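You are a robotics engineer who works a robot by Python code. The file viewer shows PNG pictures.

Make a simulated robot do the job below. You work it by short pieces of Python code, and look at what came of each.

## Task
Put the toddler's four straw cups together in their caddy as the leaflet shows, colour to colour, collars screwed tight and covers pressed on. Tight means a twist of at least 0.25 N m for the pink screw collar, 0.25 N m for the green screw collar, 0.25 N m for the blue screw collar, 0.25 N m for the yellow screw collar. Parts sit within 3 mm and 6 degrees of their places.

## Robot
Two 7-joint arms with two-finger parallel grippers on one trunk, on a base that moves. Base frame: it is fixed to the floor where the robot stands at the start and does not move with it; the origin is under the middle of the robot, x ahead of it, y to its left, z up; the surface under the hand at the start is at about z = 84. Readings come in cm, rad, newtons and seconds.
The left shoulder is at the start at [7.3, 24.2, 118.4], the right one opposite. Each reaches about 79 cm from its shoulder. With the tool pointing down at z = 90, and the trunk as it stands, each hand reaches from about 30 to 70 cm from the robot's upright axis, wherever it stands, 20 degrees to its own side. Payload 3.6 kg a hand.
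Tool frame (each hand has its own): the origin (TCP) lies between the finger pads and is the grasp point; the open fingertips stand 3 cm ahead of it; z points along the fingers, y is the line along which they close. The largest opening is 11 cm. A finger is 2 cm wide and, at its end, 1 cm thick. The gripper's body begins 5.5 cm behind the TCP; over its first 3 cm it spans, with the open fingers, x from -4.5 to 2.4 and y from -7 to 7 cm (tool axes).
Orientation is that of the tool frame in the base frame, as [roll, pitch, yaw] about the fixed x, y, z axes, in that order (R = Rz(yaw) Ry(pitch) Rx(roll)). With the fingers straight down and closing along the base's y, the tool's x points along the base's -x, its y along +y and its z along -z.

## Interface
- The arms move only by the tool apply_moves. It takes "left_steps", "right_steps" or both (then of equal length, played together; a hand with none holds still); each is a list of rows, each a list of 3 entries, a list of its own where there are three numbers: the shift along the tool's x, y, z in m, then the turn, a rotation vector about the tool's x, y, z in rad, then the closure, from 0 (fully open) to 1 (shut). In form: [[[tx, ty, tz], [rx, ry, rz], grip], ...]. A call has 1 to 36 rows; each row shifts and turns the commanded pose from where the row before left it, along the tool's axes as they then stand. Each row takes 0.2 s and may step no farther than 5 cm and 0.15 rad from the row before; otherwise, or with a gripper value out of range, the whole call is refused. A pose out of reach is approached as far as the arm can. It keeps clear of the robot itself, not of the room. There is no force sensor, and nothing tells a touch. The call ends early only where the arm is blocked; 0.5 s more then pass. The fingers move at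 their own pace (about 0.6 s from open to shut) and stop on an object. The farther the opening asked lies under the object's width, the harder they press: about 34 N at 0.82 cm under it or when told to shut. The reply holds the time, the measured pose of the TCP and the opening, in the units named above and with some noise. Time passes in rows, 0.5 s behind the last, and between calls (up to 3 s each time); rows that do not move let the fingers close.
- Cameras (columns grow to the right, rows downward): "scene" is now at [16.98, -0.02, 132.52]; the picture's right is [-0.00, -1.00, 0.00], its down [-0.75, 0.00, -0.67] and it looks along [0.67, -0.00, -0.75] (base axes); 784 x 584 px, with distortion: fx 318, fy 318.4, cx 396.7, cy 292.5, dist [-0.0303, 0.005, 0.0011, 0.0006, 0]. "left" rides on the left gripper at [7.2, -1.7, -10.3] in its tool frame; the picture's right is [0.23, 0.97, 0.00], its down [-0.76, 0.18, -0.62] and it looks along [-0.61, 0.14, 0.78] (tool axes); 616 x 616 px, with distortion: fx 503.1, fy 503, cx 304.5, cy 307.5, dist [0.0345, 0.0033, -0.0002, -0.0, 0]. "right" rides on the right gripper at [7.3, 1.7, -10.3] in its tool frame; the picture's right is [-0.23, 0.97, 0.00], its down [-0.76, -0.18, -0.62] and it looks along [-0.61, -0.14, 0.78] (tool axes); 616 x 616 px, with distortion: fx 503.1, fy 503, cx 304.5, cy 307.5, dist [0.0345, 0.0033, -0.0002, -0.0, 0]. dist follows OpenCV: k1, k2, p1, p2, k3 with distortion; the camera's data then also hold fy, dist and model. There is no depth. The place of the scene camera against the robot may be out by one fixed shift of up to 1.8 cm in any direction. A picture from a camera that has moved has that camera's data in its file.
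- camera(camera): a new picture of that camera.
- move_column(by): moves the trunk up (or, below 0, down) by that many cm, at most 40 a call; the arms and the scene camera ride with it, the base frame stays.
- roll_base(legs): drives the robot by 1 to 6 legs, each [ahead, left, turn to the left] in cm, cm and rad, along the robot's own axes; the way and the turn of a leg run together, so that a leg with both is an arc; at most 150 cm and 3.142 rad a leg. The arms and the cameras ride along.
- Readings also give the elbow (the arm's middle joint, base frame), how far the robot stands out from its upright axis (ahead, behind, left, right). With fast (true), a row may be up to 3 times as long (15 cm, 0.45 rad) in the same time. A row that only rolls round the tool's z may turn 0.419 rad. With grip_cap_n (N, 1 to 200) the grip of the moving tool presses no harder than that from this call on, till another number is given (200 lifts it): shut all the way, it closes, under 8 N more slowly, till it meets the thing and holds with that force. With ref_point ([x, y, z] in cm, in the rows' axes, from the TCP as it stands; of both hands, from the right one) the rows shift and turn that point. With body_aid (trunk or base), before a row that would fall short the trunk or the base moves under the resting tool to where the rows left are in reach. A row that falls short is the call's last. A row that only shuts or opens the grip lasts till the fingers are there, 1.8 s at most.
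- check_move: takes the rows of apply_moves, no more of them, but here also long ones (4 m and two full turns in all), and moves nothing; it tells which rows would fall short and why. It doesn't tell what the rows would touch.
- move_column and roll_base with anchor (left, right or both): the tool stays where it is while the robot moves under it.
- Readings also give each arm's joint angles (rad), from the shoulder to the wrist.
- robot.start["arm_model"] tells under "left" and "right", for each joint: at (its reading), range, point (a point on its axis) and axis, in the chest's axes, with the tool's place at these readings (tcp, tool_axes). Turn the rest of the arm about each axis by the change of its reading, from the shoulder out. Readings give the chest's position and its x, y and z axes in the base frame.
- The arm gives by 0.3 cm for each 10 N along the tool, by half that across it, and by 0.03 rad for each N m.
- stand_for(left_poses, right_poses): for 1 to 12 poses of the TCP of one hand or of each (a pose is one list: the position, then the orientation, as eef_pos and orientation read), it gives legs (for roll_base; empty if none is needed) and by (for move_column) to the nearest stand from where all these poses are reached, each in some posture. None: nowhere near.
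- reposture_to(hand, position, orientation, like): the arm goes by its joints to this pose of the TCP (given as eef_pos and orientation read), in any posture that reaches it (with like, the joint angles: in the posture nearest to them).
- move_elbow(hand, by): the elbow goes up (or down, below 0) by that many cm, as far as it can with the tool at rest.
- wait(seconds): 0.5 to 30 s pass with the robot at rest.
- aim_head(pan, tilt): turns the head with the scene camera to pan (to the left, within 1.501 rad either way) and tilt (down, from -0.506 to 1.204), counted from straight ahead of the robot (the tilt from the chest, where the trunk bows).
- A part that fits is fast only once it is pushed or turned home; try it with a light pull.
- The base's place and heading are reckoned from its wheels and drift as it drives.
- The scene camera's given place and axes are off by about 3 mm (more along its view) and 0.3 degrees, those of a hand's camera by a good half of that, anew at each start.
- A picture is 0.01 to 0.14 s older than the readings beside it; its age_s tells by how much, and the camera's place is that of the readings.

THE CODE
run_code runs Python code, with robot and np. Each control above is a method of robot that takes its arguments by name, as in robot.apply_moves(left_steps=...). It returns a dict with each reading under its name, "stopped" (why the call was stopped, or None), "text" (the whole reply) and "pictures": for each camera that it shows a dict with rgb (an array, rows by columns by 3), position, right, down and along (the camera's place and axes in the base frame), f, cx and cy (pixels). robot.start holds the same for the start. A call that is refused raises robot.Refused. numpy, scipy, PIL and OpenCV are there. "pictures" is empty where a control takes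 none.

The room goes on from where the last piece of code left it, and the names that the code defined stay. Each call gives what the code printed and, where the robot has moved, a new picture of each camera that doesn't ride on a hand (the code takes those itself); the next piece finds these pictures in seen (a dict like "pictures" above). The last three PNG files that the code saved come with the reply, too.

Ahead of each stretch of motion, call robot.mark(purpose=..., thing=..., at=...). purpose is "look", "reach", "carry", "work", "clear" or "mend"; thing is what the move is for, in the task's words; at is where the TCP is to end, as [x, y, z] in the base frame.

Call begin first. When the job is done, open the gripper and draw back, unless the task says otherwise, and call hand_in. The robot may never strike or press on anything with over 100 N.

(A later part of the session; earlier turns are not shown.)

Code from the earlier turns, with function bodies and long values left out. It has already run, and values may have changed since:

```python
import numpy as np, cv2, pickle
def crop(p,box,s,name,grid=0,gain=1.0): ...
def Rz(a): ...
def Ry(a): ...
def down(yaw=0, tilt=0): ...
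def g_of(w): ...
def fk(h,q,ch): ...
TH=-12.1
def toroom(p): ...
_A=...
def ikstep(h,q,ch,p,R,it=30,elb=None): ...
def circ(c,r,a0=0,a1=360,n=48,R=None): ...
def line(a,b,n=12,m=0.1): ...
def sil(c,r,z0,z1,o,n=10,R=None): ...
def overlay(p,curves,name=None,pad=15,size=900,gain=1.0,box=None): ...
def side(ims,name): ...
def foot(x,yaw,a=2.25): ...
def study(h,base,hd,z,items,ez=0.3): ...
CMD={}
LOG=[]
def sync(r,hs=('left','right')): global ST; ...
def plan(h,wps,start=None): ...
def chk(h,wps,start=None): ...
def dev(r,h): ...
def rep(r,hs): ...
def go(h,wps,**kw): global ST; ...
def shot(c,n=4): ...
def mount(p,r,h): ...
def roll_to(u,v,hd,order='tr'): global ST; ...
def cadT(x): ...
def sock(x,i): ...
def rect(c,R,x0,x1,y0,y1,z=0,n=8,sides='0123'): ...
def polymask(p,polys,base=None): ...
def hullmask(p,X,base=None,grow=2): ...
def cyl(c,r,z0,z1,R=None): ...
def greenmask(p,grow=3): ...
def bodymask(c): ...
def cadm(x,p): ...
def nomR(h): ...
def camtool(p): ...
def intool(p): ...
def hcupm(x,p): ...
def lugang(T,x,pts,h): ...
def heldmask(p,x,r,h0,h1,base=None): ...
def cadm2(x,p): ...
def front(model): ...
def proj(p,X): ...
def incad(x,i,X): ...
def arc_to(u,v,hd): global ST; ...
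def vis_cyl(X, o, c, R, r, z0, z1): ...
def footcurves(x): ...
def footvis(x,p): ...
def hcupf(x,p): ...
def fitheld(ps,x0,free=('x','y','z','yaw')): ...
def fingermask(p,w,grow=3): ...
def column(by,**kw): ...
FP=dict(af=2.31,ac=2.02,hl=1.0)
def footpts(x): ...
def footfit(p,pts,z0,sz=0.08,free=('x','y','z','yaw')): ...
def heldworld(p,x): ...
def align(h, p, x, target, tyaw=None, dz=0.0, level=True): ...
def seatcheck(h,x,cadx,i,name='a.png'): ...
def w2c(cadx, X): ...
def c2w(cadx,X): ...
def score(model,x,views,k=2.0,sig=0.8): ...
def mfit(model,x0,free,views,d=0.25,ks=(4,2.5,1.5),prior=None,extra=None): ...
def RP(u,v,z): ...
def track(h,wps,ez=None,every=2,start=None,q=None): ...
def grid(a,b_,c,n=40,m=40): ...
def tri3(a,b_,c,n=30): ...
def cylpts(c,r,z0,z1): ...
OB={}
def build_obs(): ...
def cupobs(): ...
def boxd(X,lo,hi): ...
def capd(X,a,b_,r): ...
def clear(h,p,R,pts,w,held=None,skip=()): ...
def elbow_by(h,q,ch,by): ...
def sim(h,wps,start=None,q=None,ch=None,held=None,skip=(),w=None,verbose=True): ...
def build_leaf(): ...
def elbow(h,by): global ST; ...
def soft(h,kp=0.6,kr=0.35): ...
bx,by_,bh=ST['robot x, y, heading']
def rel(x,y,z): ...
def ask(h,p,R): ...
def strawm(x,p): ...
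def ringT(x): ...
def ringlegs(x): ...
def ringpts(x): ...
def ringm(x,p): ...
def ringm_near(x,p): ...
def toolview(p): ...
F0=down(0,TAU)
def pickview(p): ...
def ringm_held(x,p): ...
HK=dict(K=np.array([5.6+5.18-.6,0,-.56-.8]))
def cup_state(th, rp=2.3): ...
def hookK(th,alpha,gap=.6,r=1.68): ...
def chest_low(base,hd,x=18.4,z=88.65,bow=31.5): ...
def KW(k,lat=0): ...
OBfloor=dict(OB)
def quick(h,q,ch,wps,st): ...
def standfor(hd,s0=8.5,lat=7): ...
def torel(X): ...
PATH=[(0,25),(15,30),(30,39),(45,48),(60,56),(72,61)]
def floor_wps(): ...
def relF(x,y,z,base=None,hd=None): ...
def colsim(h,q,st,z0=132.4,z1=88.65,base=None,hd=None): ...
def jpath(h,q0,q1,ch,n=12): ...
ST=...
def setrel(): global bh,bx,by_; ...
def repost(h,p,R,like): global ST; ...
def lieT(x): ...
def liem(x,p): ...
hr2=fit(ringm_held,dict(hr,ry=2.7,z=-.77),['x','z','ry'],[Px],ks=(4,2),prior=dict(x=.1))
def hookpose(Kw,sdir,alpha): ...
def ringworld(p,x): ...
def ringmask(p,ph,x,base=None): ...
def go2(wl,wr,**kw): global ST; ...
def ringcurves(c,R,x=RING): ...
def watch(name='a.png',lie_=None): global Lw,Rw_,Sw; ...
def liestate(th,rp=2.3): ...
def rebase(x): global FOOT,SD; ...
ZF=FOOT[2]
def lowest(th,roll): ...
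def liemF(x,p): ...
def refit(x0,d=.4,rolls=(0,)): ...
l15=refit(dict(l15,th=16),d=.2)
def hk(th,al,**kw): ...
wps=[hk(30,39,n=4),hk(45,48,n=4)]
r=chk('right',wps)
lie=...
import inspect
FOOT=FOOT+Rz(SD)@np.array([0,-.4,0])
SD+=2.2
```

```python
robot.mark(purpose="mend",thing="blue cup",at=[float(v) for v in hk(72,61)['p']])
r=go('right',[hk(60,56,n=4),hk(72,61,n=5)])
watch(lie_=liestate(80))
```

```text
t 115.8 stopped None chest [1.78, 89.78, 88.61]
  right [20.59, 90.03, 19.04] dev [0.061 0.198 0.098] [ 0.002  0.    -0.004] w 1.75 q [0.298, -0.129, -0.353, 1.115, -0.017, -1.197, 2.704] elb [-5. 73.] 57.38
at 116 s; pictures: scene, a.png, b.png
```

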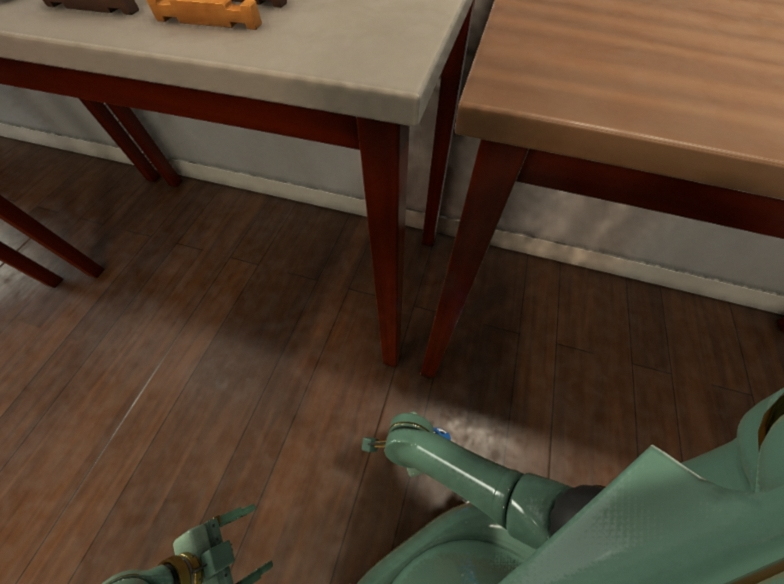

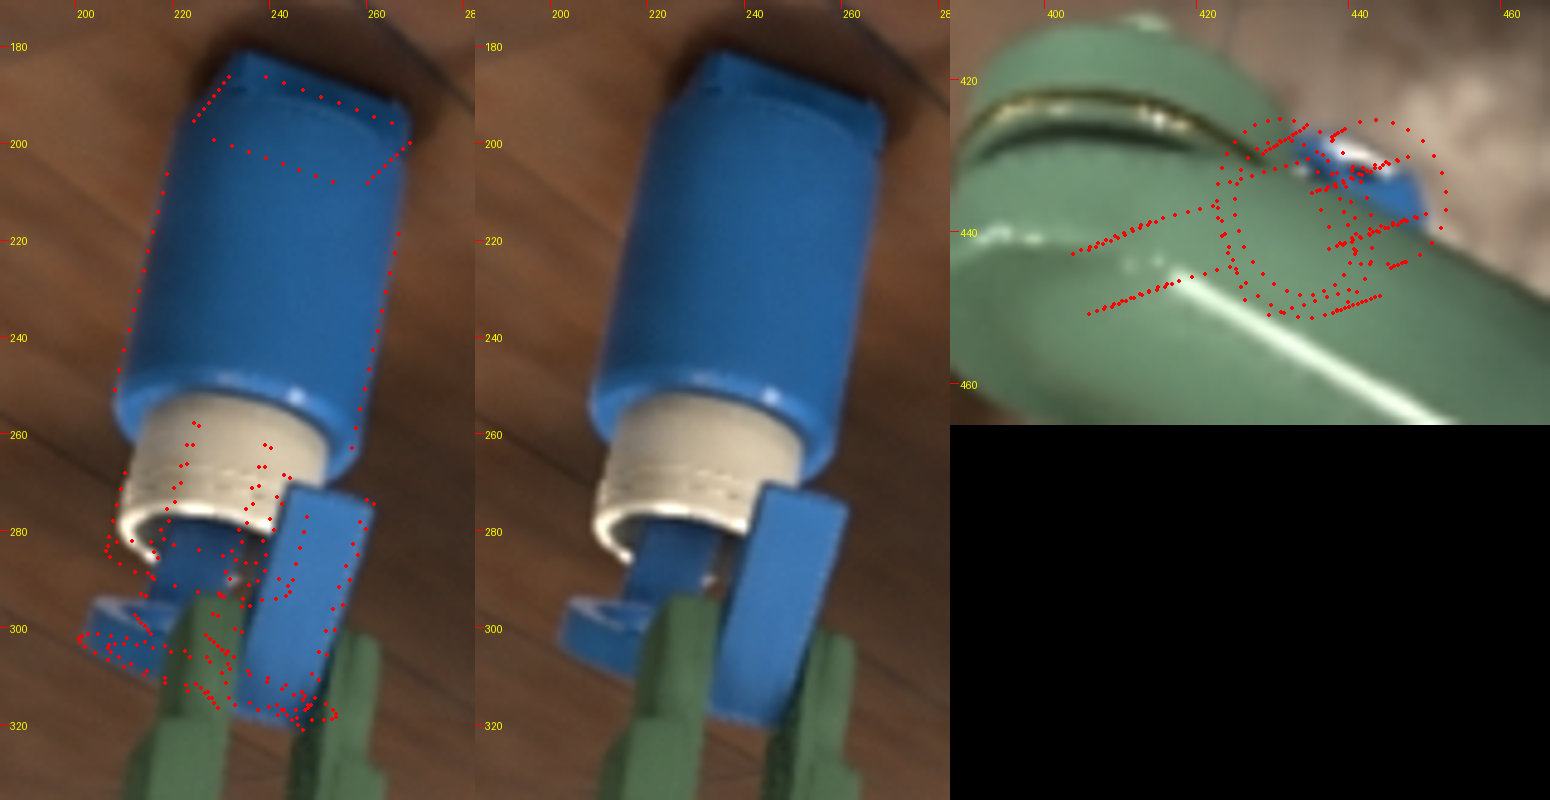

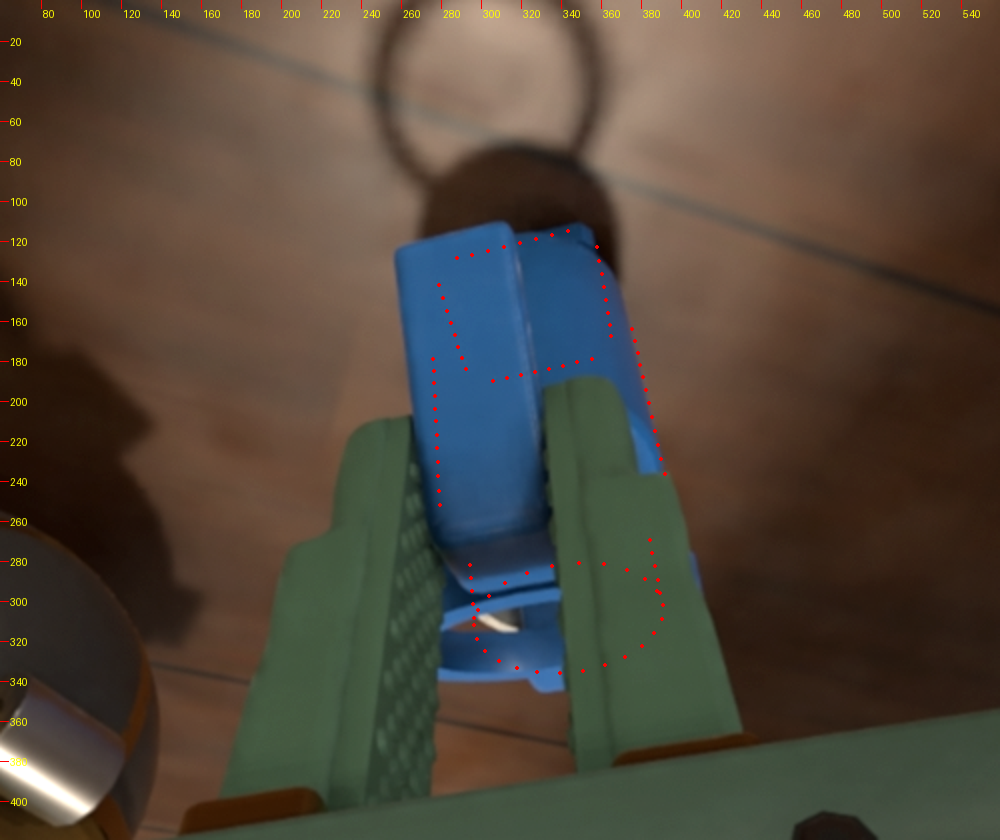

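```python
Lw['mask']=bodymask('left'); Lw['parts']='fsnm'
ims=[]
for th in (70,75,80,85,90):
    x=liestate(th); x['roll']=0
    ims.append(overlay(Lw,liem(x,Lw),size=600,box=(190,170,280,320),gain=1.6))
side(ims,'a.png')
```

```text
at 116 s; pictures: a.png
```

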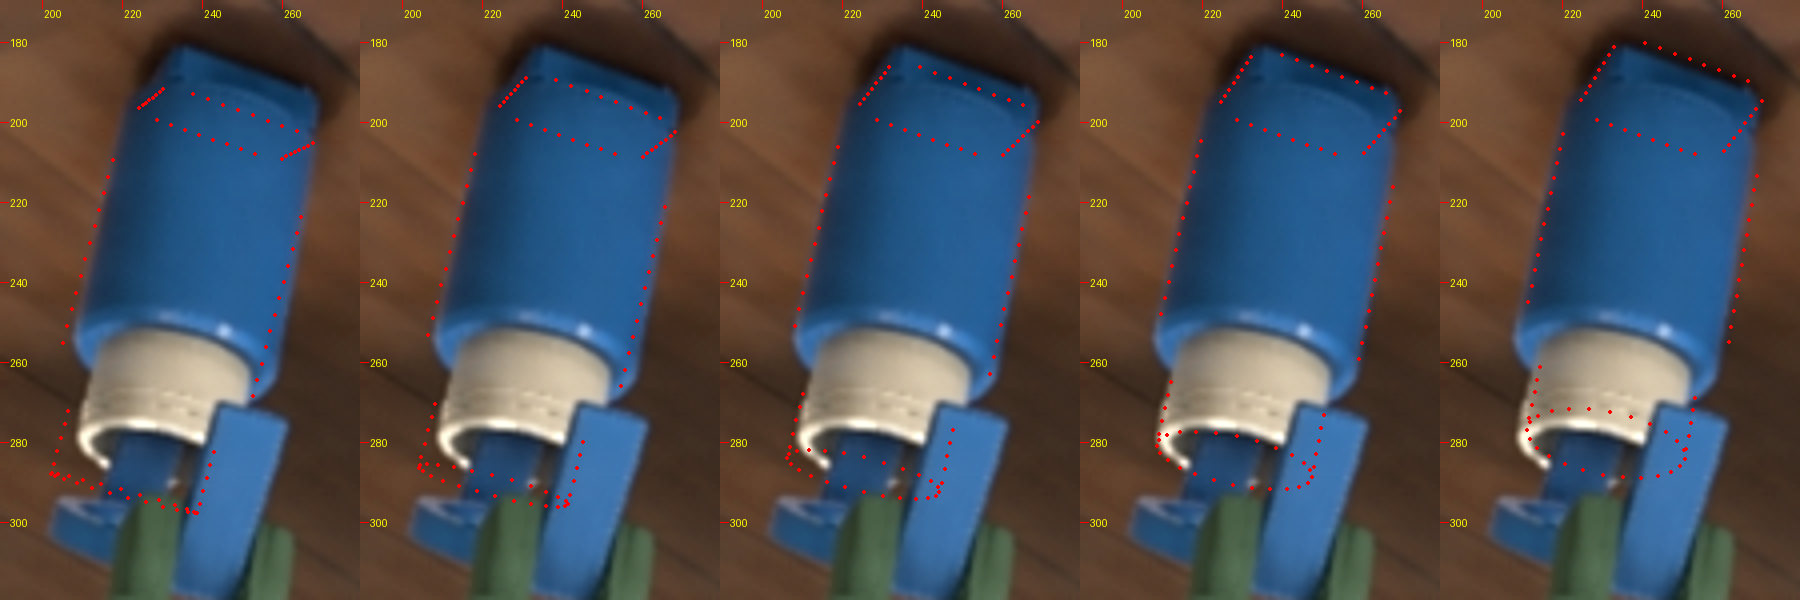

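```python
p1,R1=hookpose(KW([-1.2,13.6]),SD,62); p2,R2=hookpose(KW([0.8,18]),SD,62)
p3=p2+np.array([0,0,8.])
print(p1,p2,p3)
print(chk('right',[dict(p=p1,R=R1,n=4),dict(p=p2,R=R2,n=4),dict(p=p3,R=R2,n=3)]))
robot.mark(purpose="mend",thing="blue cup",at=[float(v) for v in p3])
r=go('right',[dict(p=p1,R=R1,n=4),dict(p=p2,R=R2,n=4),dict(p=p3,R=R2,n=3)])
watch(lie_=liestate(90))
```

```text
[20.131 90.931 19.798] [20.812 89.05  24.198] [20.812 89.05  32.198]
11 rows: every row is in reach
{'stopped': None, 'text': 'every row is in reach', 'every row is in reach': '', 'pictures': {}}
t 118.5 stopped None chest [1.9, 89.73, 88.63]
  right [20.76, 89.15, 32.29] dev [-0.052  0.1    0.092] [ 0.001  0.008 -0.004] w 1.75 q [0.091, -0.052, -0.438, 1.808, 0.241, -1.813, 2.848] elb [-7. 67.] 58.32
at 118 s; pictures: scene, a.png, b.png
```

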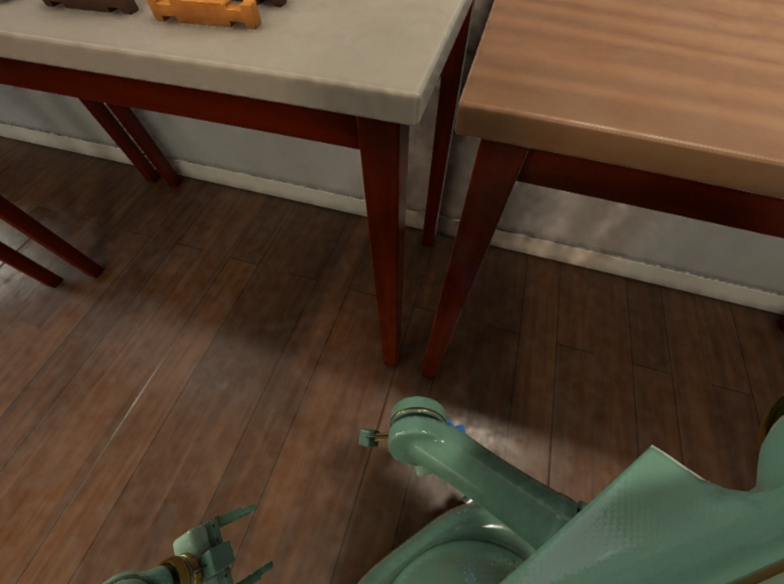

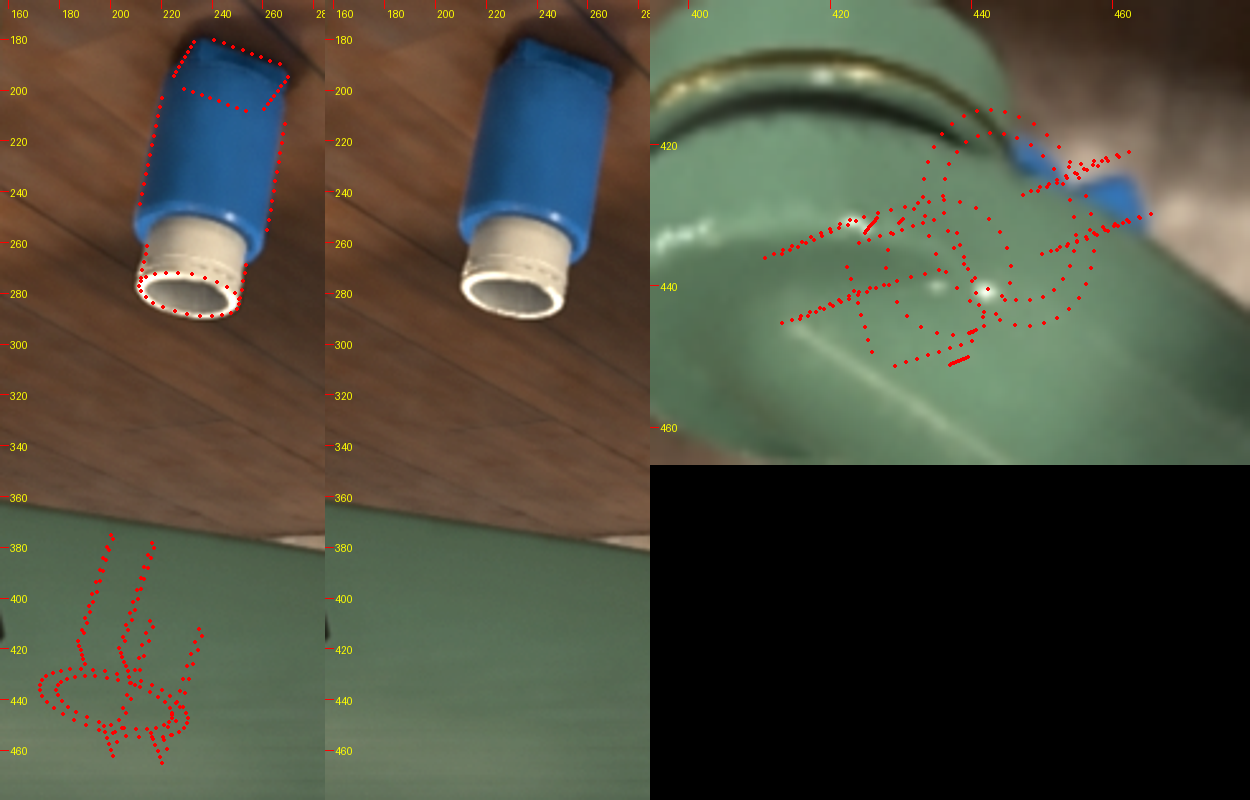

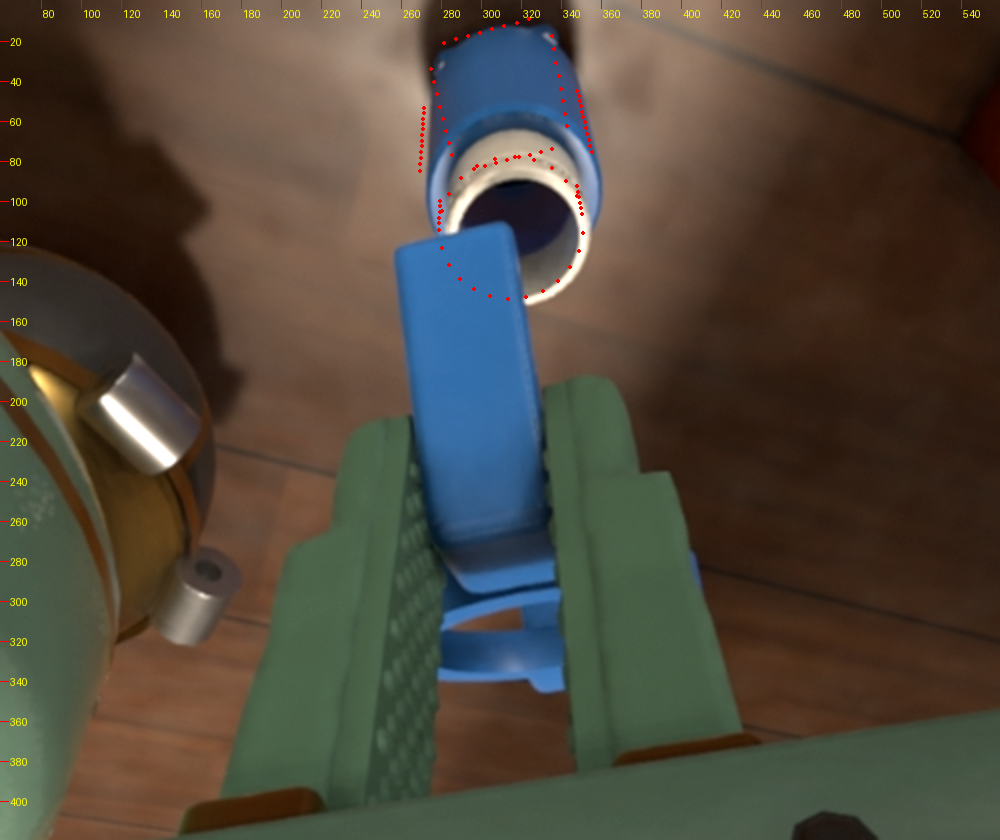

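```python
def upm(x,p):
    o=p['position']; c=np.array([x['x'],x['y'],x['z']]); Z=lambda h:c+[0,0,h]; R=Rz(x['yaw']); a,b_=2.315,2.0
    out=[circ(Z(11.43),2.2),circ(Z(11.43),1.88)]+sil(c,2.88,1.3,8.3,o,12)+sil(c,2.2,9.3,11.3,o,5)
    if p.get('foot'):
        for k in range(4):
            Q=R@Rz(90*k); n_=Q[:,0]
            if n_@(o-c)/np.linalg.norm((o-c)[:2])>.6: out.append(line(c+Q@[a,-b_,0],c+Q@[a,b_,0],10))
    return out
x=liestate(90); up=dict(x=x['x'],y=x['y'],z=0.15,yaw=SD)
Lw['mask']=bodymask('left'); Lw['foot']=True; Rw_['mask']=ringmask(Rw_,Rw_,hr2,fingermask(Rw_,1.75))
upL=mfit(upm,up,['x','y','yaw'],[Lw],d=.3); upR=mfit(upm,up,['x','y'],[Rw_],d=.3)
upB=mfit(upm,up,['x','y','z','yaw'],[Lw,Rw_],d=.3)
side([overlay(Lw,upm(upB,Lw),size=700,gain=1.6),overlay(Rw_,upm(upB,Rw_),size=700,gain=1.3)],'a.png')
setrel(); C=np.array([upB['x'],upB['y'],0]); print('room',toroom(C),'rel',torel(C),np.linalg.norm(torel(C)), 'bearing room',np.degrees(np.arctan2(*(toroom(C)-toroom([bx,by_]))[::-1])))
print('foot yaw room',upB['yaw']-TH)
```

```text
x=22.702(±0.02) y=83.794(±0.02) yaw=19.976(±1.97) | n=140 med=0.30 in=0.87
x=22.854(±0.01) y=83.847(±0.01) | n=95 med=0.33 in=0.96
x=22.848(±0.01) y=83.821(±0.01) z=0.150(±0.02) yaw=-69.851(±2.25) | n=235 med=0.53 in=0.74
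room [ 4.77  86.748] rel [ 32.2   -16.853   0.   ] 36.34373528253968 bearing room 20.455462974572807
foot yaw room -57.75090232387155
at 118 s; pictures: a.png
```

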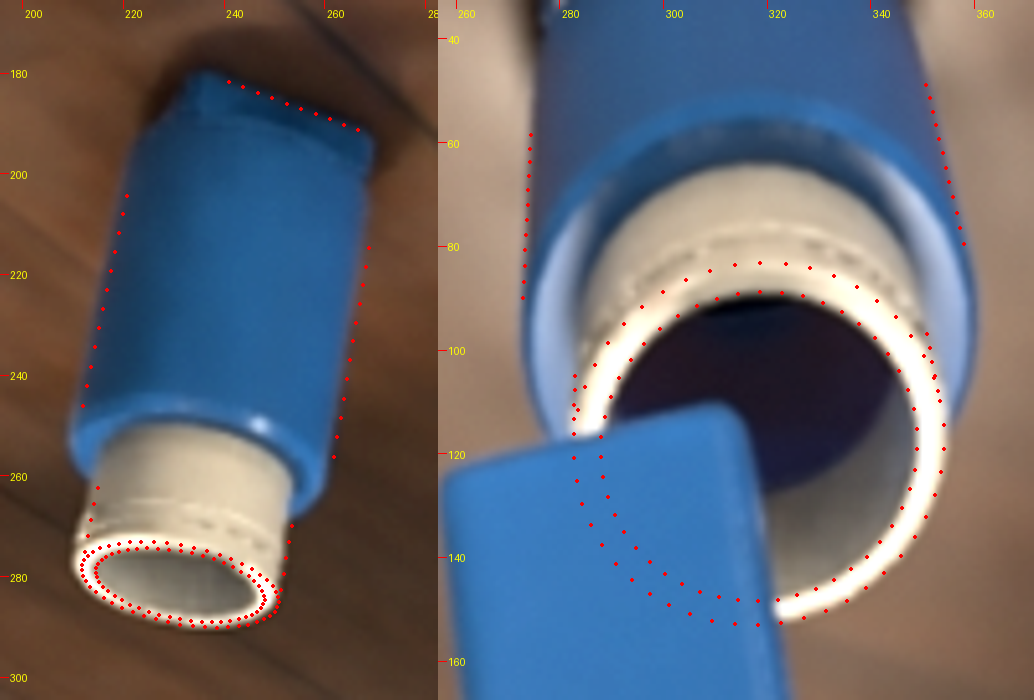

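```python
C=np.array([upB['x'],upB['y'],0.15]); FY=upB['yaw']
r0=np.linalg.norm(torel(C)[:2]); b0=np.degrees(np.arctan2(torel(C)[1],torel(C)[0]))
print(r0,b0,torel(ST['left_eef_pos']),torel(ST['right_eef_pos']))
for bear in (30,38,46):
    turn=b0-bear; hd=np.degrees(bh)+turn
    yawrel=(FY-hd+90)%90-90   # in (-90,0]
    print('== bearing',bear,'turn',round(turn,1),'room heading',round(hd-TH,1),'yaw rel',round(yawrel,1))
    Rg=down(np.degrees(bh)+yawrel); c=rel(r0*np.cos(np.radians(bear)),r0*np.sin(np.radians(bear)),0)
    for sg in (1,-1):
        p=c+Rg[:,1]*1.9*sg
        wps=[dict(p=p+[0,0,22],R=Rg,g=g_of(2.2)),dict(p=p+[0,0,12.1]),dict(p=p+[0,0,33])]
        OB.clear()
        sim('left',wps); chk('left',wps)
OB.update(OBfloor); print(OB.keys())
```

```text
36.34373528253968 -27.62628655964289 [35.799 23.946 28.96 ] [ 33.641 -11.314  32.29 ]
== bearing 30 turn -57.6 room heading -9.5 yaw rel -48.2
[-21.8 111.5] 22.0 err 0.0 lim 0.80 q6min 0.69 q [ 0.31  0.4  -0.74  1.47  0.47 -1.2   0.23] elb [-45. 109.] 58 
[-21.8 111.5] 12.1 err 0.0 lim 0.58 q6min 0.69 q [ 0.53  0.18 -0.85  0.73  0.37 -0.69  0.03] elb [-35. 109.] 57 
[-21.8 111.5] 33.0 err 0.0 lim 0.54 q6min 0.80 q [ 0.17  0.5  -0.63  1.97  0.64 -1.64  0.4 ] elb [-49. 108.] 61 
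17 rows: every row is in reach
[-21.8 107.7] 22.0 err 0.0 lim 0.74 q6min 0.69 q [ 0.23  0.34 -0.73  1.48  0.37 -1.21  0.26] elb [-45. 106.] 58 
[-21.8 107.7] 12.1 err 0.0 lim 0.55 q6min 0.71 q [ 0.47  0.14 -0.83  0.77  0.25 -0.71  0.13] elb [-36. 107.] 56 
[-21.8 107.7] 33.0 err 0.0 lim 0.53 q6min 0.81 q [ 0.08  0.41 -0.62  1.99  0.52 -1.65  0.38] elb [-49. 105.] 60 
17 rows: every row is in reach
== bearing 38 turn -65.6 room heading -17.5 yaw rel -40.2
[-27.1 112.2] 22.0 err 0.0 lim 0.87 q6min 0.67 q [ 0.19  0.47 -0.64  1.52  0.46 -1.11  0.27] elb [-48. 108.] 60 
[-27.1 112.2] 12.1 err 0.0 lim 0.67 q6min 0.65 q [ 0.43  0.27 -0.76  0.82  0.38 -0.65  0.08] elb [-40. 109.] 57 
[-27.1 112.2] 33.0 err 0.0 lim 0.49 q6min 0.74 q [ 0.02  0.6  -0.53  2.02  0.62 -1.51  0.45] elb [-53. 108.] 63 
17 rows: every row is in reach
[-26.5 108.4] 22.0 err 0.0 lim 0.80 q6min 0.67 q [ 0.12  0.4  -0.63  1.53  0.36 -1.13  0.3 ] elb [-48. 105.] 60 
[-26.5 108.4] 12.1 err 0.0 lim 0.62 q6min 0.67 q [ 0.37  0.22 -0.74  0.85  0.25 -0.67  0.17] elb [-40. 106.] 57 
[-26.5 108.4] 33.0 err 0.0 lim 0.48 q6min 0.76 q [-0.06  0.49 -0.53  2.04  0.5  -1.53  0.43] elb [-53. 104.] 63 
17 rows: every row is in reach
== bearing 46 turn -73.6 room heading -25.5 yaw rel -32.2
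[-32.4 112.1] 22.0 err 0.0 lim 0.88 q6min 0.65 q [ 0.05  0.52 -0.54  1.54  0.45 -1.01  0.31] elb [-52. 107.] 62 
[-32.4 112.1] 12.1 err 0.0 lim 0.73 q6min 0.58 q [ 0.32  0.33 -0.66  0.86  0.38 -0.58  0.1 ] elb [-43. 108.] 58 
[-32.4 112.1] 33.0 err 0.0 lim 0.47 q6min 0.66 q [-0.15  0.67 -0.41  2.05  0.58 -1.35  0.49] elb [-57. 107.] 67 
18 rows: every row is in reach
[-31.3 108.5] 22.0 err 0.0 lim 0.84 q6min 0.66 q [-0.    0.43 -0.52  1.56  0.34 -1.03  0.34] elb [-51. 104.] 62 
[-31.3 108.5] 12.1 err 0.0 lim 0.67 q6min 0.60 q [ 0.27  0.27 -0.63  0.89  0.24 -0.6   0.19] elb [-43. 105.] 58 
[-31.3 108.5] 33.0 err 0.0 lim 0.45 q6min 0.68 q [-0.21  0.54 -0.41  2.06  0.47 -1.39  0.47] elb [-56. 103.] 66 
18 rows: every row is in reach
dict_keys(['table'])
at 118 s; pictures: scene
```

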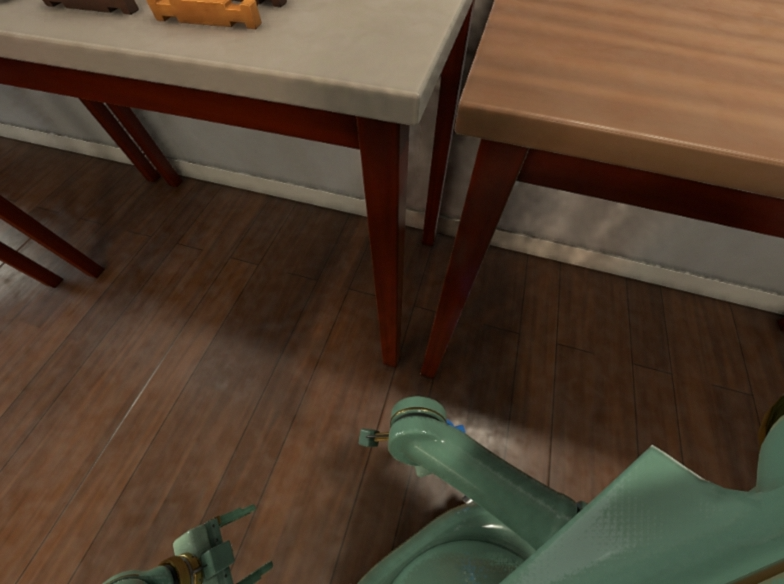

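```python
bear=30; turn=b0-bear; hd=np.degrees(bh)+turn; yawrel=(FY-hd+90)%90-90
Rg=down(np.degrees(bh)+yawrel); c=rel(r0*np.cos(np.radians(bear)),r0*np.sin(np.radians(bear)),0); p=c+Rg[:,1]*1.9
Rf=down(hd+yawrel); pf=C*[1,1,0]+Rf[:,1]*1.9+[0,0,21]
robot.mark(purpose="mend",thing="blue cup",at=[float(v) for v in pf])
go('left',[dict(p=p+[0,0,21],R=Rg,g=g_of(2.5))])
r=robot.roll_base(legs=[[0,0,float(np.radians(turn))]]); sync(r); print(r['stopped'],r['robot x, y, heading'],r['stands out']); rep(r,('left','right')); setrel()
La=shot('left'); La['mask']=fingermask(La,2.5); La['foot']=True
overlay(La,upm(upB,La),'a.png',size=900,box=(100,0,500,400),gain=1.4)
```

```text
t 120.5 stopped None chest [1.87, 89.71, 88.64]
  left [1.8, 113.54, 21.15] dev [-0.285 -0.054  0.15 ] [ 0.002  0.003 -0.   ] w 2.46 q [0.305, 0.372, -0.724, 1.417, 0.447, -1.173, 0.206] elb [-44. 109.] 58.48
None [-13.37, 79.3, -0.385] [40.2, 29.7, 41.4, 30.3]
t 123.8 stopped None chest [3.93, 71.86, 88.74]
  left [24.12, 84.36, 21.05] dev [0. 0. 0.] [0. 0. 0.] w 2.46 q [0.309, 0.37, -0.726, 1.41, 0.447, -1.168, 0.202] elb [ -8. 105.] 58.36
  right [13.57, 55.44, 32.31] dev [0. 0. 0.] [0. 0. 0.] w 1.75 q [0.11, -0.012, -0.478, 1.799, 0.269, -1.82, 2.902] elb [-24.  50.] 58.24
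at 124 s; pictures: scene, a.png
```

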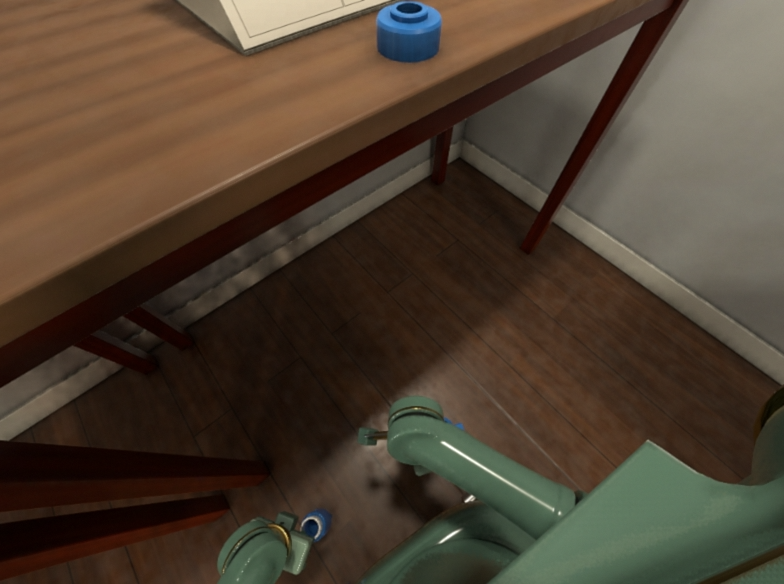

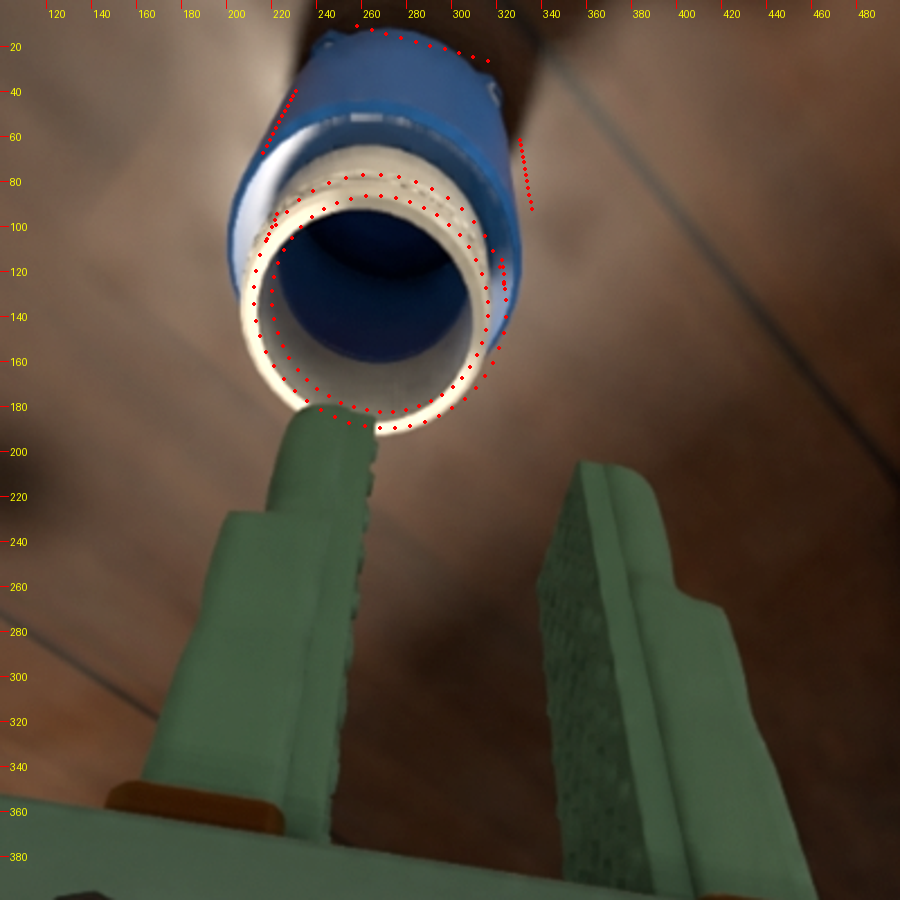

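```python
def mouthm(x,p):
    c=np.array([x['x'],x['y'],x['z']]); return [circ(c+[0,0,11.43],2.2),circ(c+[0,0,11.43],1.88)]+sil(c,2.88,1.3,8.3,p['position'],12)
u2=mfit(mouthm,upB,['x','y','z'],[La],d=.3)
u3=mfit(mouthm,dict(upB,z=0.15),['x','y'],[La],d=.3)
overlay(La,upm(u2,La),'a.png',size=1000,box=(190,0,350,200),gain=1.5)
print(camtool(La),La['cmd'][0]); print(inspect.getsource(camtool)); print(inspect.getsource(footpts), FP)
```

```text
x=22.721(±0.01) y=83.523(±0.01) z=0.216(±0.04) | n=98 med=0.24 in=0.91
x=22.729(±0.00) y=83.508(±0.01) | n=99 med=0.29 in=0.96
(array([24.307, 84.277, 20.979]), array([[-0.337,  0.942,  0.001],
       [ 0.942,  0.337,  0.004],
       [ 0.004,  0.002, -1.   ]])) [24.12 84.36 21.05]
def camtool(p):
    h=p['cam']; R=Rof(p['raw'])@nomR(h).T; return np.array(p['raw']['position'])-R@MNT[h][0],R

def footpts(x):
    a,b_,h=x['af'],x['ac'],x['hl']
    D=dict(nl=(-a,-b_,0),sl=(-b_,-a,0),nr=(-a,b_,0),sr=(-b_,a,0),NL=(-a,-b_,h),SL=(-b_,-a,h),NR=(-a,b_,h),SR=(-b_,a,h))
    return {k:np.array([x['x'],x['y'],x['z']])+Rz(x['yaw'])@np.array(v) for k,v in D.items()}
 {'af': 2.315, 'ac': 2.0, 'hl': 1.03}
at 124 s; pictures: a.png
```

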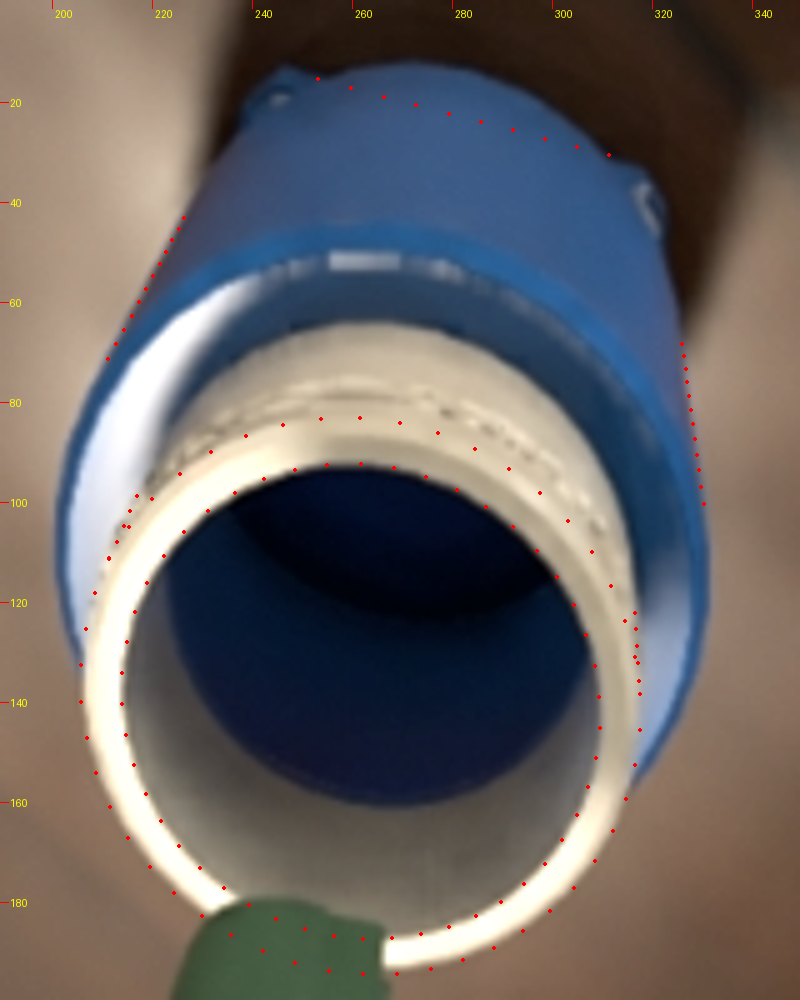

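```python
t,Rt=camtool(La); c=np.array([u2['x'],u2['y'],u2['z']]); tgt=c+Rt[:,1]*[1.895,1.895,0]+[0,0,12.0]
pg=CMD['left'][0]+(tgt-t); print(tgt,pg)
robot.mark(purpose="mend",thing="blue cup",at=[float(v) for v in pg])
go('left',[dict(p=pg+[0,0,3.6],n=3),dict(p=pg,n=3)])
Lb=shot('left'); Lb['mask']=fingermask(Lb,2.5); u4=mfit(mouthm,u2,['x','y'],[Lb],d=.15); t,Rt=camtool(Lb)
print('cup in tool',Rt.T@(np.array([u4['x'],u4['y'],u4['z']+11.43])-t))
overlay(Lb,upm(u4,dict(Lb,foot=True)),'a.png',size=900,box=(100,50,450,450),gain=1.4)
```

```text
[24.505 84.161 12.216] [24.319 84.245 12.287]
t 125.5 stopped None chest [3.95, 71.89, 88.74]
  left [24.52, 84.15, 12.18] dev [ 0.201 -0.095 -0.107] [-0.002 -0.001  0.002] w 2.46 q [0.522, 0.173, -0.819, 0.737, 0.36, -0.703, 0.021] elb [-3. 98.] 56.57
x=22.598(±0.00) y=83.757(±0.01) | n=70 med=0.48 in=0.91
cup in tool [ 0.072 -1.866  0.506]
at 125 s; pictures: scene, a.png
```

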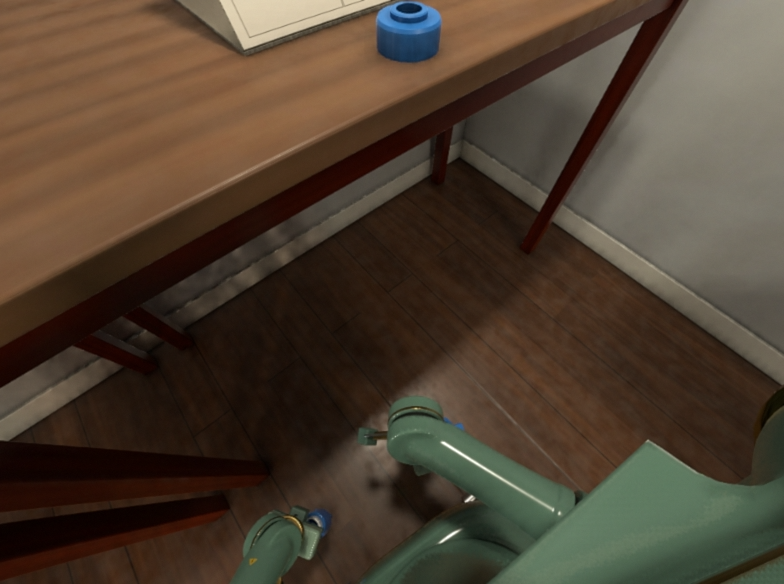

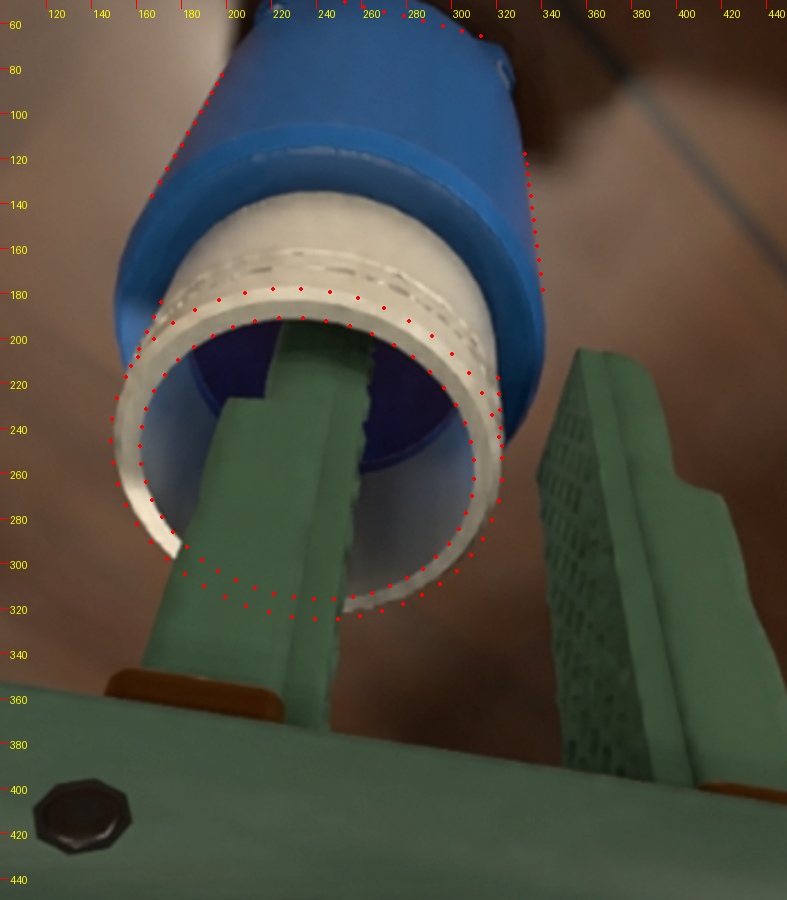

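```python
go('left',[dict(g=1,g0=1,n=1)],grip_cap_n=14)
go('left',[dict(d=[0,0,2.0],n=2)])
Lc=shot('left'); Lc['mask']=fingermask(Lc,.6); t,Rt=camtool(Lc)
u5=mfit(mouthm,dict(u4,z=u4['z']+2),['x','y','z'],[Lc],d=.15)
print('cup in tool',Rt.T@(np.array([u5['x'],u5['y'],u5['z']+11.43])-t))
side([crop(Lb,(130,0,400,350),2.6,None,20,1.4),overlay(Lc,upm(u5,dict(Lc,foot=True)),size=910,box=(130,0,400,350),gain=1.4)],'a.png')
```

```text
t 127.2 stopped None chest [3.95, 71.89, 88.74]
  left [24.54, 84.14, 12.18] dev [ 0.221 -0.105 -0.107] [0.001 0.004 0.003] w 0.44 q [0.524, 0.171, -0.817, 0.735, 0.365, -0.705, 0.017] elb [-3. 97.] 56.49
t 128.7 stopped None chest [3.95, 71.89, 88.74]
  left [24.32, 84.11, 14.42] dev [ 0.001 -0.135  0.133] [0.002 0.004 0.003] w 0.51 q [0.457, 0.232, -0.787, 0.944, 0.377, -0.848, 0.073] elb [ -5. 100.] 56.69
x=22.537(±0.00) y=83.625(±0.01) z=2.315(±0.02) | n=60 med=0.32 in=0.88
cup in tool [ 0.219 -2.041  0.472]
at 129 s; pictures: scene, a.png
```

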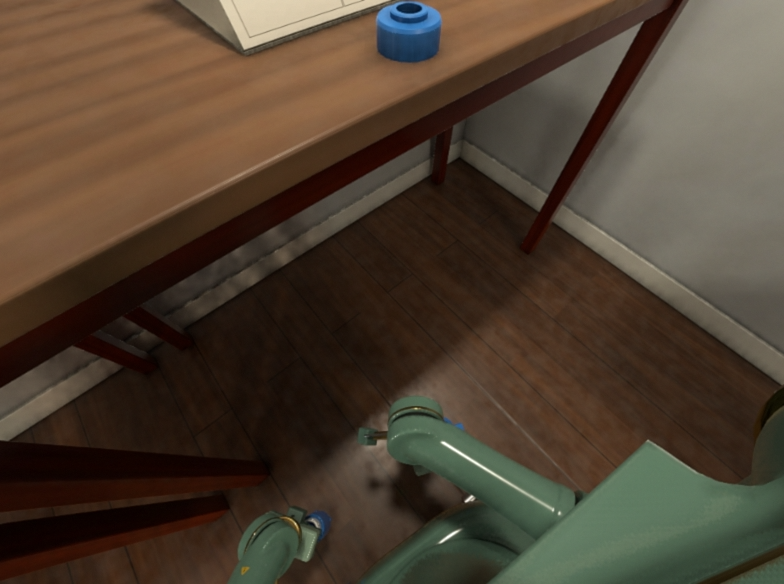

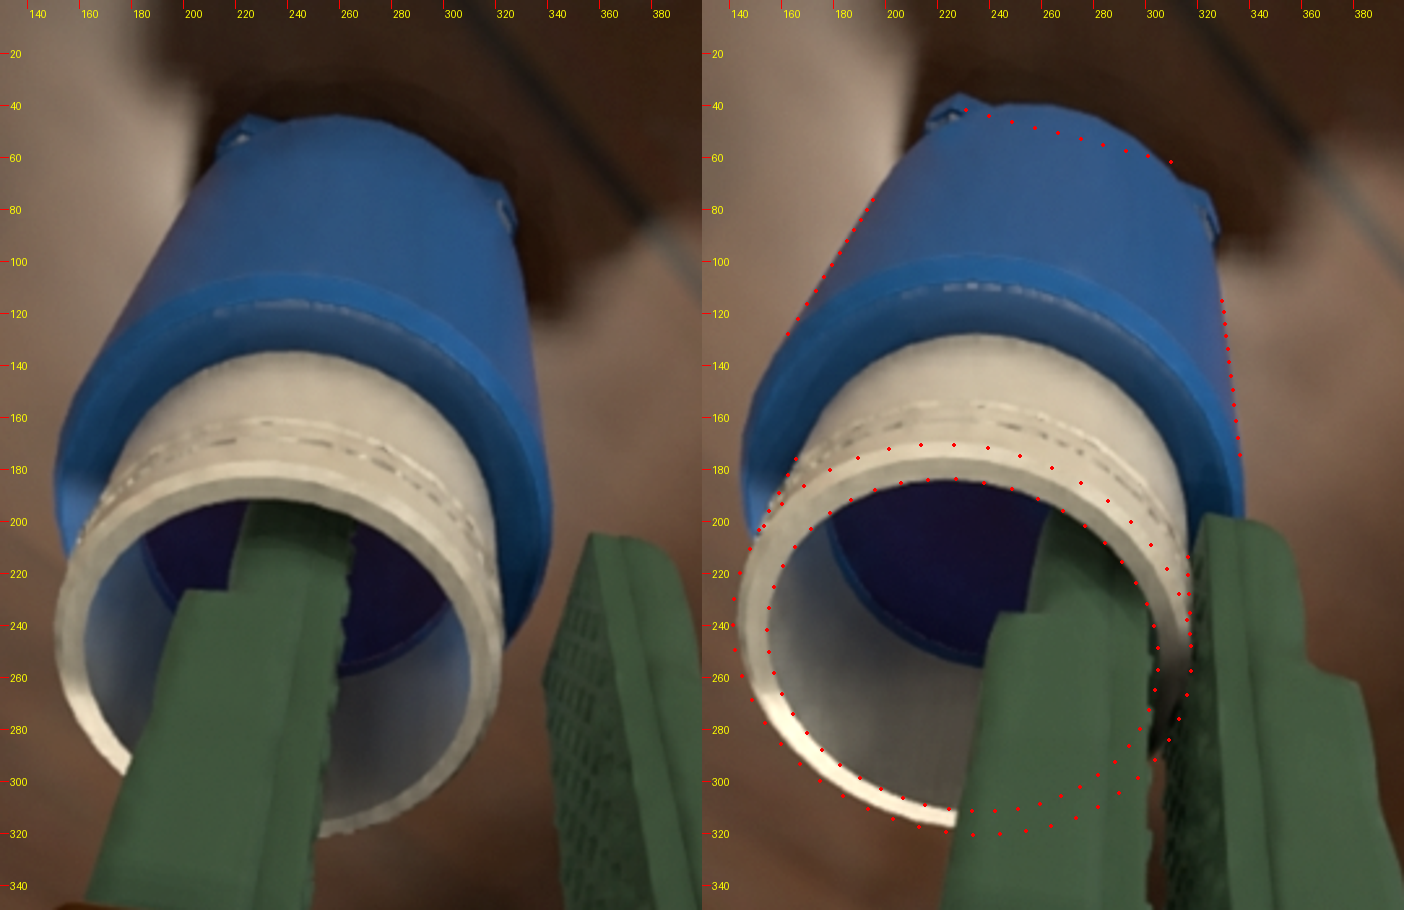

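```python
print(_A['left'][3].T,_A['right'][3].T)
for h in ('left','right'):
    L_=[(i,l) for i,l in enumerate(LOG) if l[0]==h]
    for i,l in L_[::2]: s=l[2]; print(h,s['time_s'],np.round(toroom(s[h+'_eef_pos'])),round(s[h+'_eef_pos'][2]),np.round(s[h+'_joint angles'],2),'elbz',s[h+'_elbow'][2],'base',np.round(toroom(s['robot x, y, heading'])),round(np.degrees(s['robot x, y, heading'][2])-TH),s['chest position'][2])
```

```text
[[-1.152 -0.401 -2.566  0.035 -2.862 -2.862 -3.002]
 [ 2.967  2.566  2.566  2.513  2.862  2.862  3.002]] [[-1.152 -0.401 -2.566  0.035 -2.862 -2.862 -3.002]
 [ 2.967  2.566  2.566  2.513  2.862  2.862  3.002]]
left 5.6 [26. 15.] 103 [ 1.29  0.5  -1.91  2.09 -2.52  1.56 -1.42] elbz 131.09 base [-0. -0.] 12 140.74
left 11.1 [31. 37.] 125 [ 1.81  1.14 -1.71  2.07 -2.08  1.92 -1.86] elbz 143.62 base [-0. -0.] 12 140.69
left 19.5 [68. 32.] 94 [ 1.12  0.96 -1.77  1.14 -1.89  1.09 -2.26] elbz 131.08 base [ 6. 19.] -34 140.71
left 23.1 [56. 31.] 120 [ 1.7   1.43 -1.74  2.13 -2.17  1.83 -2.07] elbz 140.8 base [ 6. 19.] -34 140.73
left 125.5 [ 6. 87.] 12 [ 0.52  0.17 -0.82  0.74  0.36 -0.7   0.02] elbz 56.57 base [-30.  75.] -10 88.74
left 128.7 [ 6. 87.] 14 [ 0.46  0.23 -0.79  0.94  0.38 -0.85  0.07] elbz 56.69 base [-30.  75.] -10 88.74
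right 29.4 [34. -6.] 93 [ 1.03  0.26 -1.78  1.42  1.45 -1.4   0.65] elbz 123.78 base [ 6. 19.] -34 140.82
right 38.3 [68. 20.] 112 [ 1.51  0.83 -1.76  1.19  2.08 -1.57  1.47] elbz 138.37 base [ 3. 16.] 40 140.85
right 42.5 [68. 21.] 94 [ 1.16  0.74 -1.36  1.04  1.79 -1.56  1.35] elbz 121.59 base [ 3. 16.] 40 132.46
right 44.6 [68. 21.] 103 [ 1.28  0.84 -1.34  1.23  1.92 -1.77  1.52] elbz 125.1 base [ 3. 16.] 40 132.46
right 48.9 [56. -7.] 93 [ 0.94  1.62 -1.62  1.88  1.61 -1.02  1.74] elbz 131.08 base [ 3. 16.] 40 132.15
right 52.5 [69. -3.] 95 [ 1.06  1.31 -1.47  1.3   1.91 -1.29  1.02] elbz 126.83 base [ 3. 16.] 40 132.56
right 57.3 [42. 26.] 118 [ 1.58  0.78 -1.37  2.14  2.39 -2.15  1.29] elbz 132.11 base [ 3. 16.] 40 132.6
right 62.6 [27. 30.] 93 [ 1.41  0.26 -2.08  2.    1.5  -1.39  0.84] elbz 124.25 base [ 3. 16.] 40 132.3
right 72.1 [ 55. -22.] 97 [ 1.85  2.4  -2.27  2.03  0.96 -0.81  0.94] elbz 125.29 base [ 3. 16.] 40 132.03
right 76.4 [ 60. -21.] 102 [ 1.97  2.35 -2.15  1.98  1.18 -1.02  0.85] elbz 124.17 base [ 3. 16.] 40 132.47
right 110.7 [10. 80.] 17 [ 0.15  0.1   0.16  1.09  1.09 -0.93  1.43] elbz 57.75 base [-29.  74.] 48 88.58
right 115.8 [ 1. 92.] 19 [ 0.3  -0.13 -0.35  1.12 -0.02 -1.2   2.7 ] elbz 57.38 base [-29.  74.] 48 88.61
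at 129 s; pictures: none, as the robot has not moved
```

```python
setrel(); HDb=np.degrees(bh)
def chz(z,b=None,hd=None):
    b=(bx,by_) if b is None else b; hd=HDb if hd is None else hd
    x=np.interp(-z,[-140.5,-132.4,-118.66,-92.25,-88.65],[1.05,2.3,5.48,16.6,18.8]); bow=np.interp(-z,[-140.5,-132.4,-118.66,-92.25,-88.65],[1.3,3.1,8.5,28,31.3])
    return np.array([b[0],b[1],0])+Rz(hd)@np.array([x,0,0])+[0,0,z],Rz(hd)@Ry(bow)
def colsim2(h,q,st,z0,z1):
    me=0
    for z in np.linspace(z0,z1,14):
        q,ep,er,pts=ikstep(h,q,chz(z),st[0]+[0,0,z-z0],st[1],20); me=max(me,ep)
    print('  after column',np.round(q,2),round(me,1),'elb rel',np.round(torel(pts[3]))); return q,(st[0]+[0,0,z1-z0],st[1])
OB.clear(); OB.update(OBfloor)
alR=33
res={}
for h,w1,w2 in (('left',[dict(d=[0,0,16])],[dict(p=rel(36,22,100),R=down(HDb-20)),dict(p=rel(38,12,119),R=down(HDb+20))]),
                ('right',[dict(d=[0,0,0.01])],[dict(p=rel(36,-22,98),R=down(HDb-50,20)),dict(p=rel(36,-22,114),R=down(HDb+10,33))])):
    print(h); q,st=sim(h,w1); q,st=colsim2(h,q,st,88.7,132.4); q,st=sim(h,w2,start=st,q=q,ch=chz(132.4)); print('elb rel',np.round(torel(fk(h,q,chz(132.4))[2][3])))
    res[h]=(q,st)
    for by in (10,20,25): q2=elbow_by(h,q,chz(132.4),by); print(by,np.round(q2,2),np.round(torel(fk(h,q2,chz(132.4))[2][3])))
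```

```text
left
[ 6.1 87.5] 30.3 err 0.0 lim 0.66 q6min 0.92 q [ 0.18  0.45 -0.63  1.85  0.58 -1.54  0.32] elb [-11. 108.] 60 
  after column [ 0.17  0.35 -0.68  1.43  0.82 -1.58  0.22] 0.0 elb rel [ 10.  33. 103.]
[ 9.6 90.2] 100.0 err 0.0 lim 0.14 q6min 1.64 q [ 0.43  0.6  -0.56  2.12  1.95 -2.71  1.64] elb [ -7. 112.] 108 table:body=4.9
[ 9.8 80. ] 119.0 err 0.0 lim 0.17 q6min 2.46 q [ 1.44  0.56 -1.17  2.04  2.53 -2.46  2.75] elb [  8. 107.] 128 
elb rel [ 32.  39. 128.]
10 [ 1.86  0.62 -1.65  2.04  2.36 -1.86  2.35] [ 31.  40. 138.]
20 [ 2.28  0.5  -2.14  2.04  2.4  -1.37  2.02] [ 28.  37. 148.]
25 [ 2.47  0.36 -2.38  2.04  2.52 -1.11  1.79] [ 26.  33. 153.]
right
[ 1.6 57.1] 32.3 err 0.0 lim 0.10 q6min 1.82 q [ 0.11 -0.01 -0.48  1.8   0.27 -1.82  2.9 ] elb [-24.  51.] 58 
  after column [ 0.11 -0.07 -0.4   1.36  0.44 -1.84  2.85] 0.0 elb rel [  9. -21. 101.]
[ 2.  46.9] 98.0 err 0.0 lim 0.11 q6min 1.90 q [ 0.08  0.01 -0.27  2.18  0.86 -2.75  2.16] elb [-26.  50.] 101 
[ 2.  46.9] 114.0 err 12.7 lim 0.00 q6min 2.78 q [ 0.54 -0.4   0.43  2.51  0.85 -2.86  0.4 ] elb [-12.  58.] 108 
elb rel [ 20. -13. 108.]
10 [ 0.57 -0.4   0.46  2.51  0.75 -2.79  0.28] [ 21. -13. 108.]
20 [ 0.57 -0.4   0.46  2.51  0.75 -2.79  0.28] [ 21. -13. 108.]
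25 [ 0.57 -0.4   0.46  2.51  0.75 -2.79  0.28] [ 21. -13. 108.]
at 129 s; pictures: none, as the robot has not moved
```

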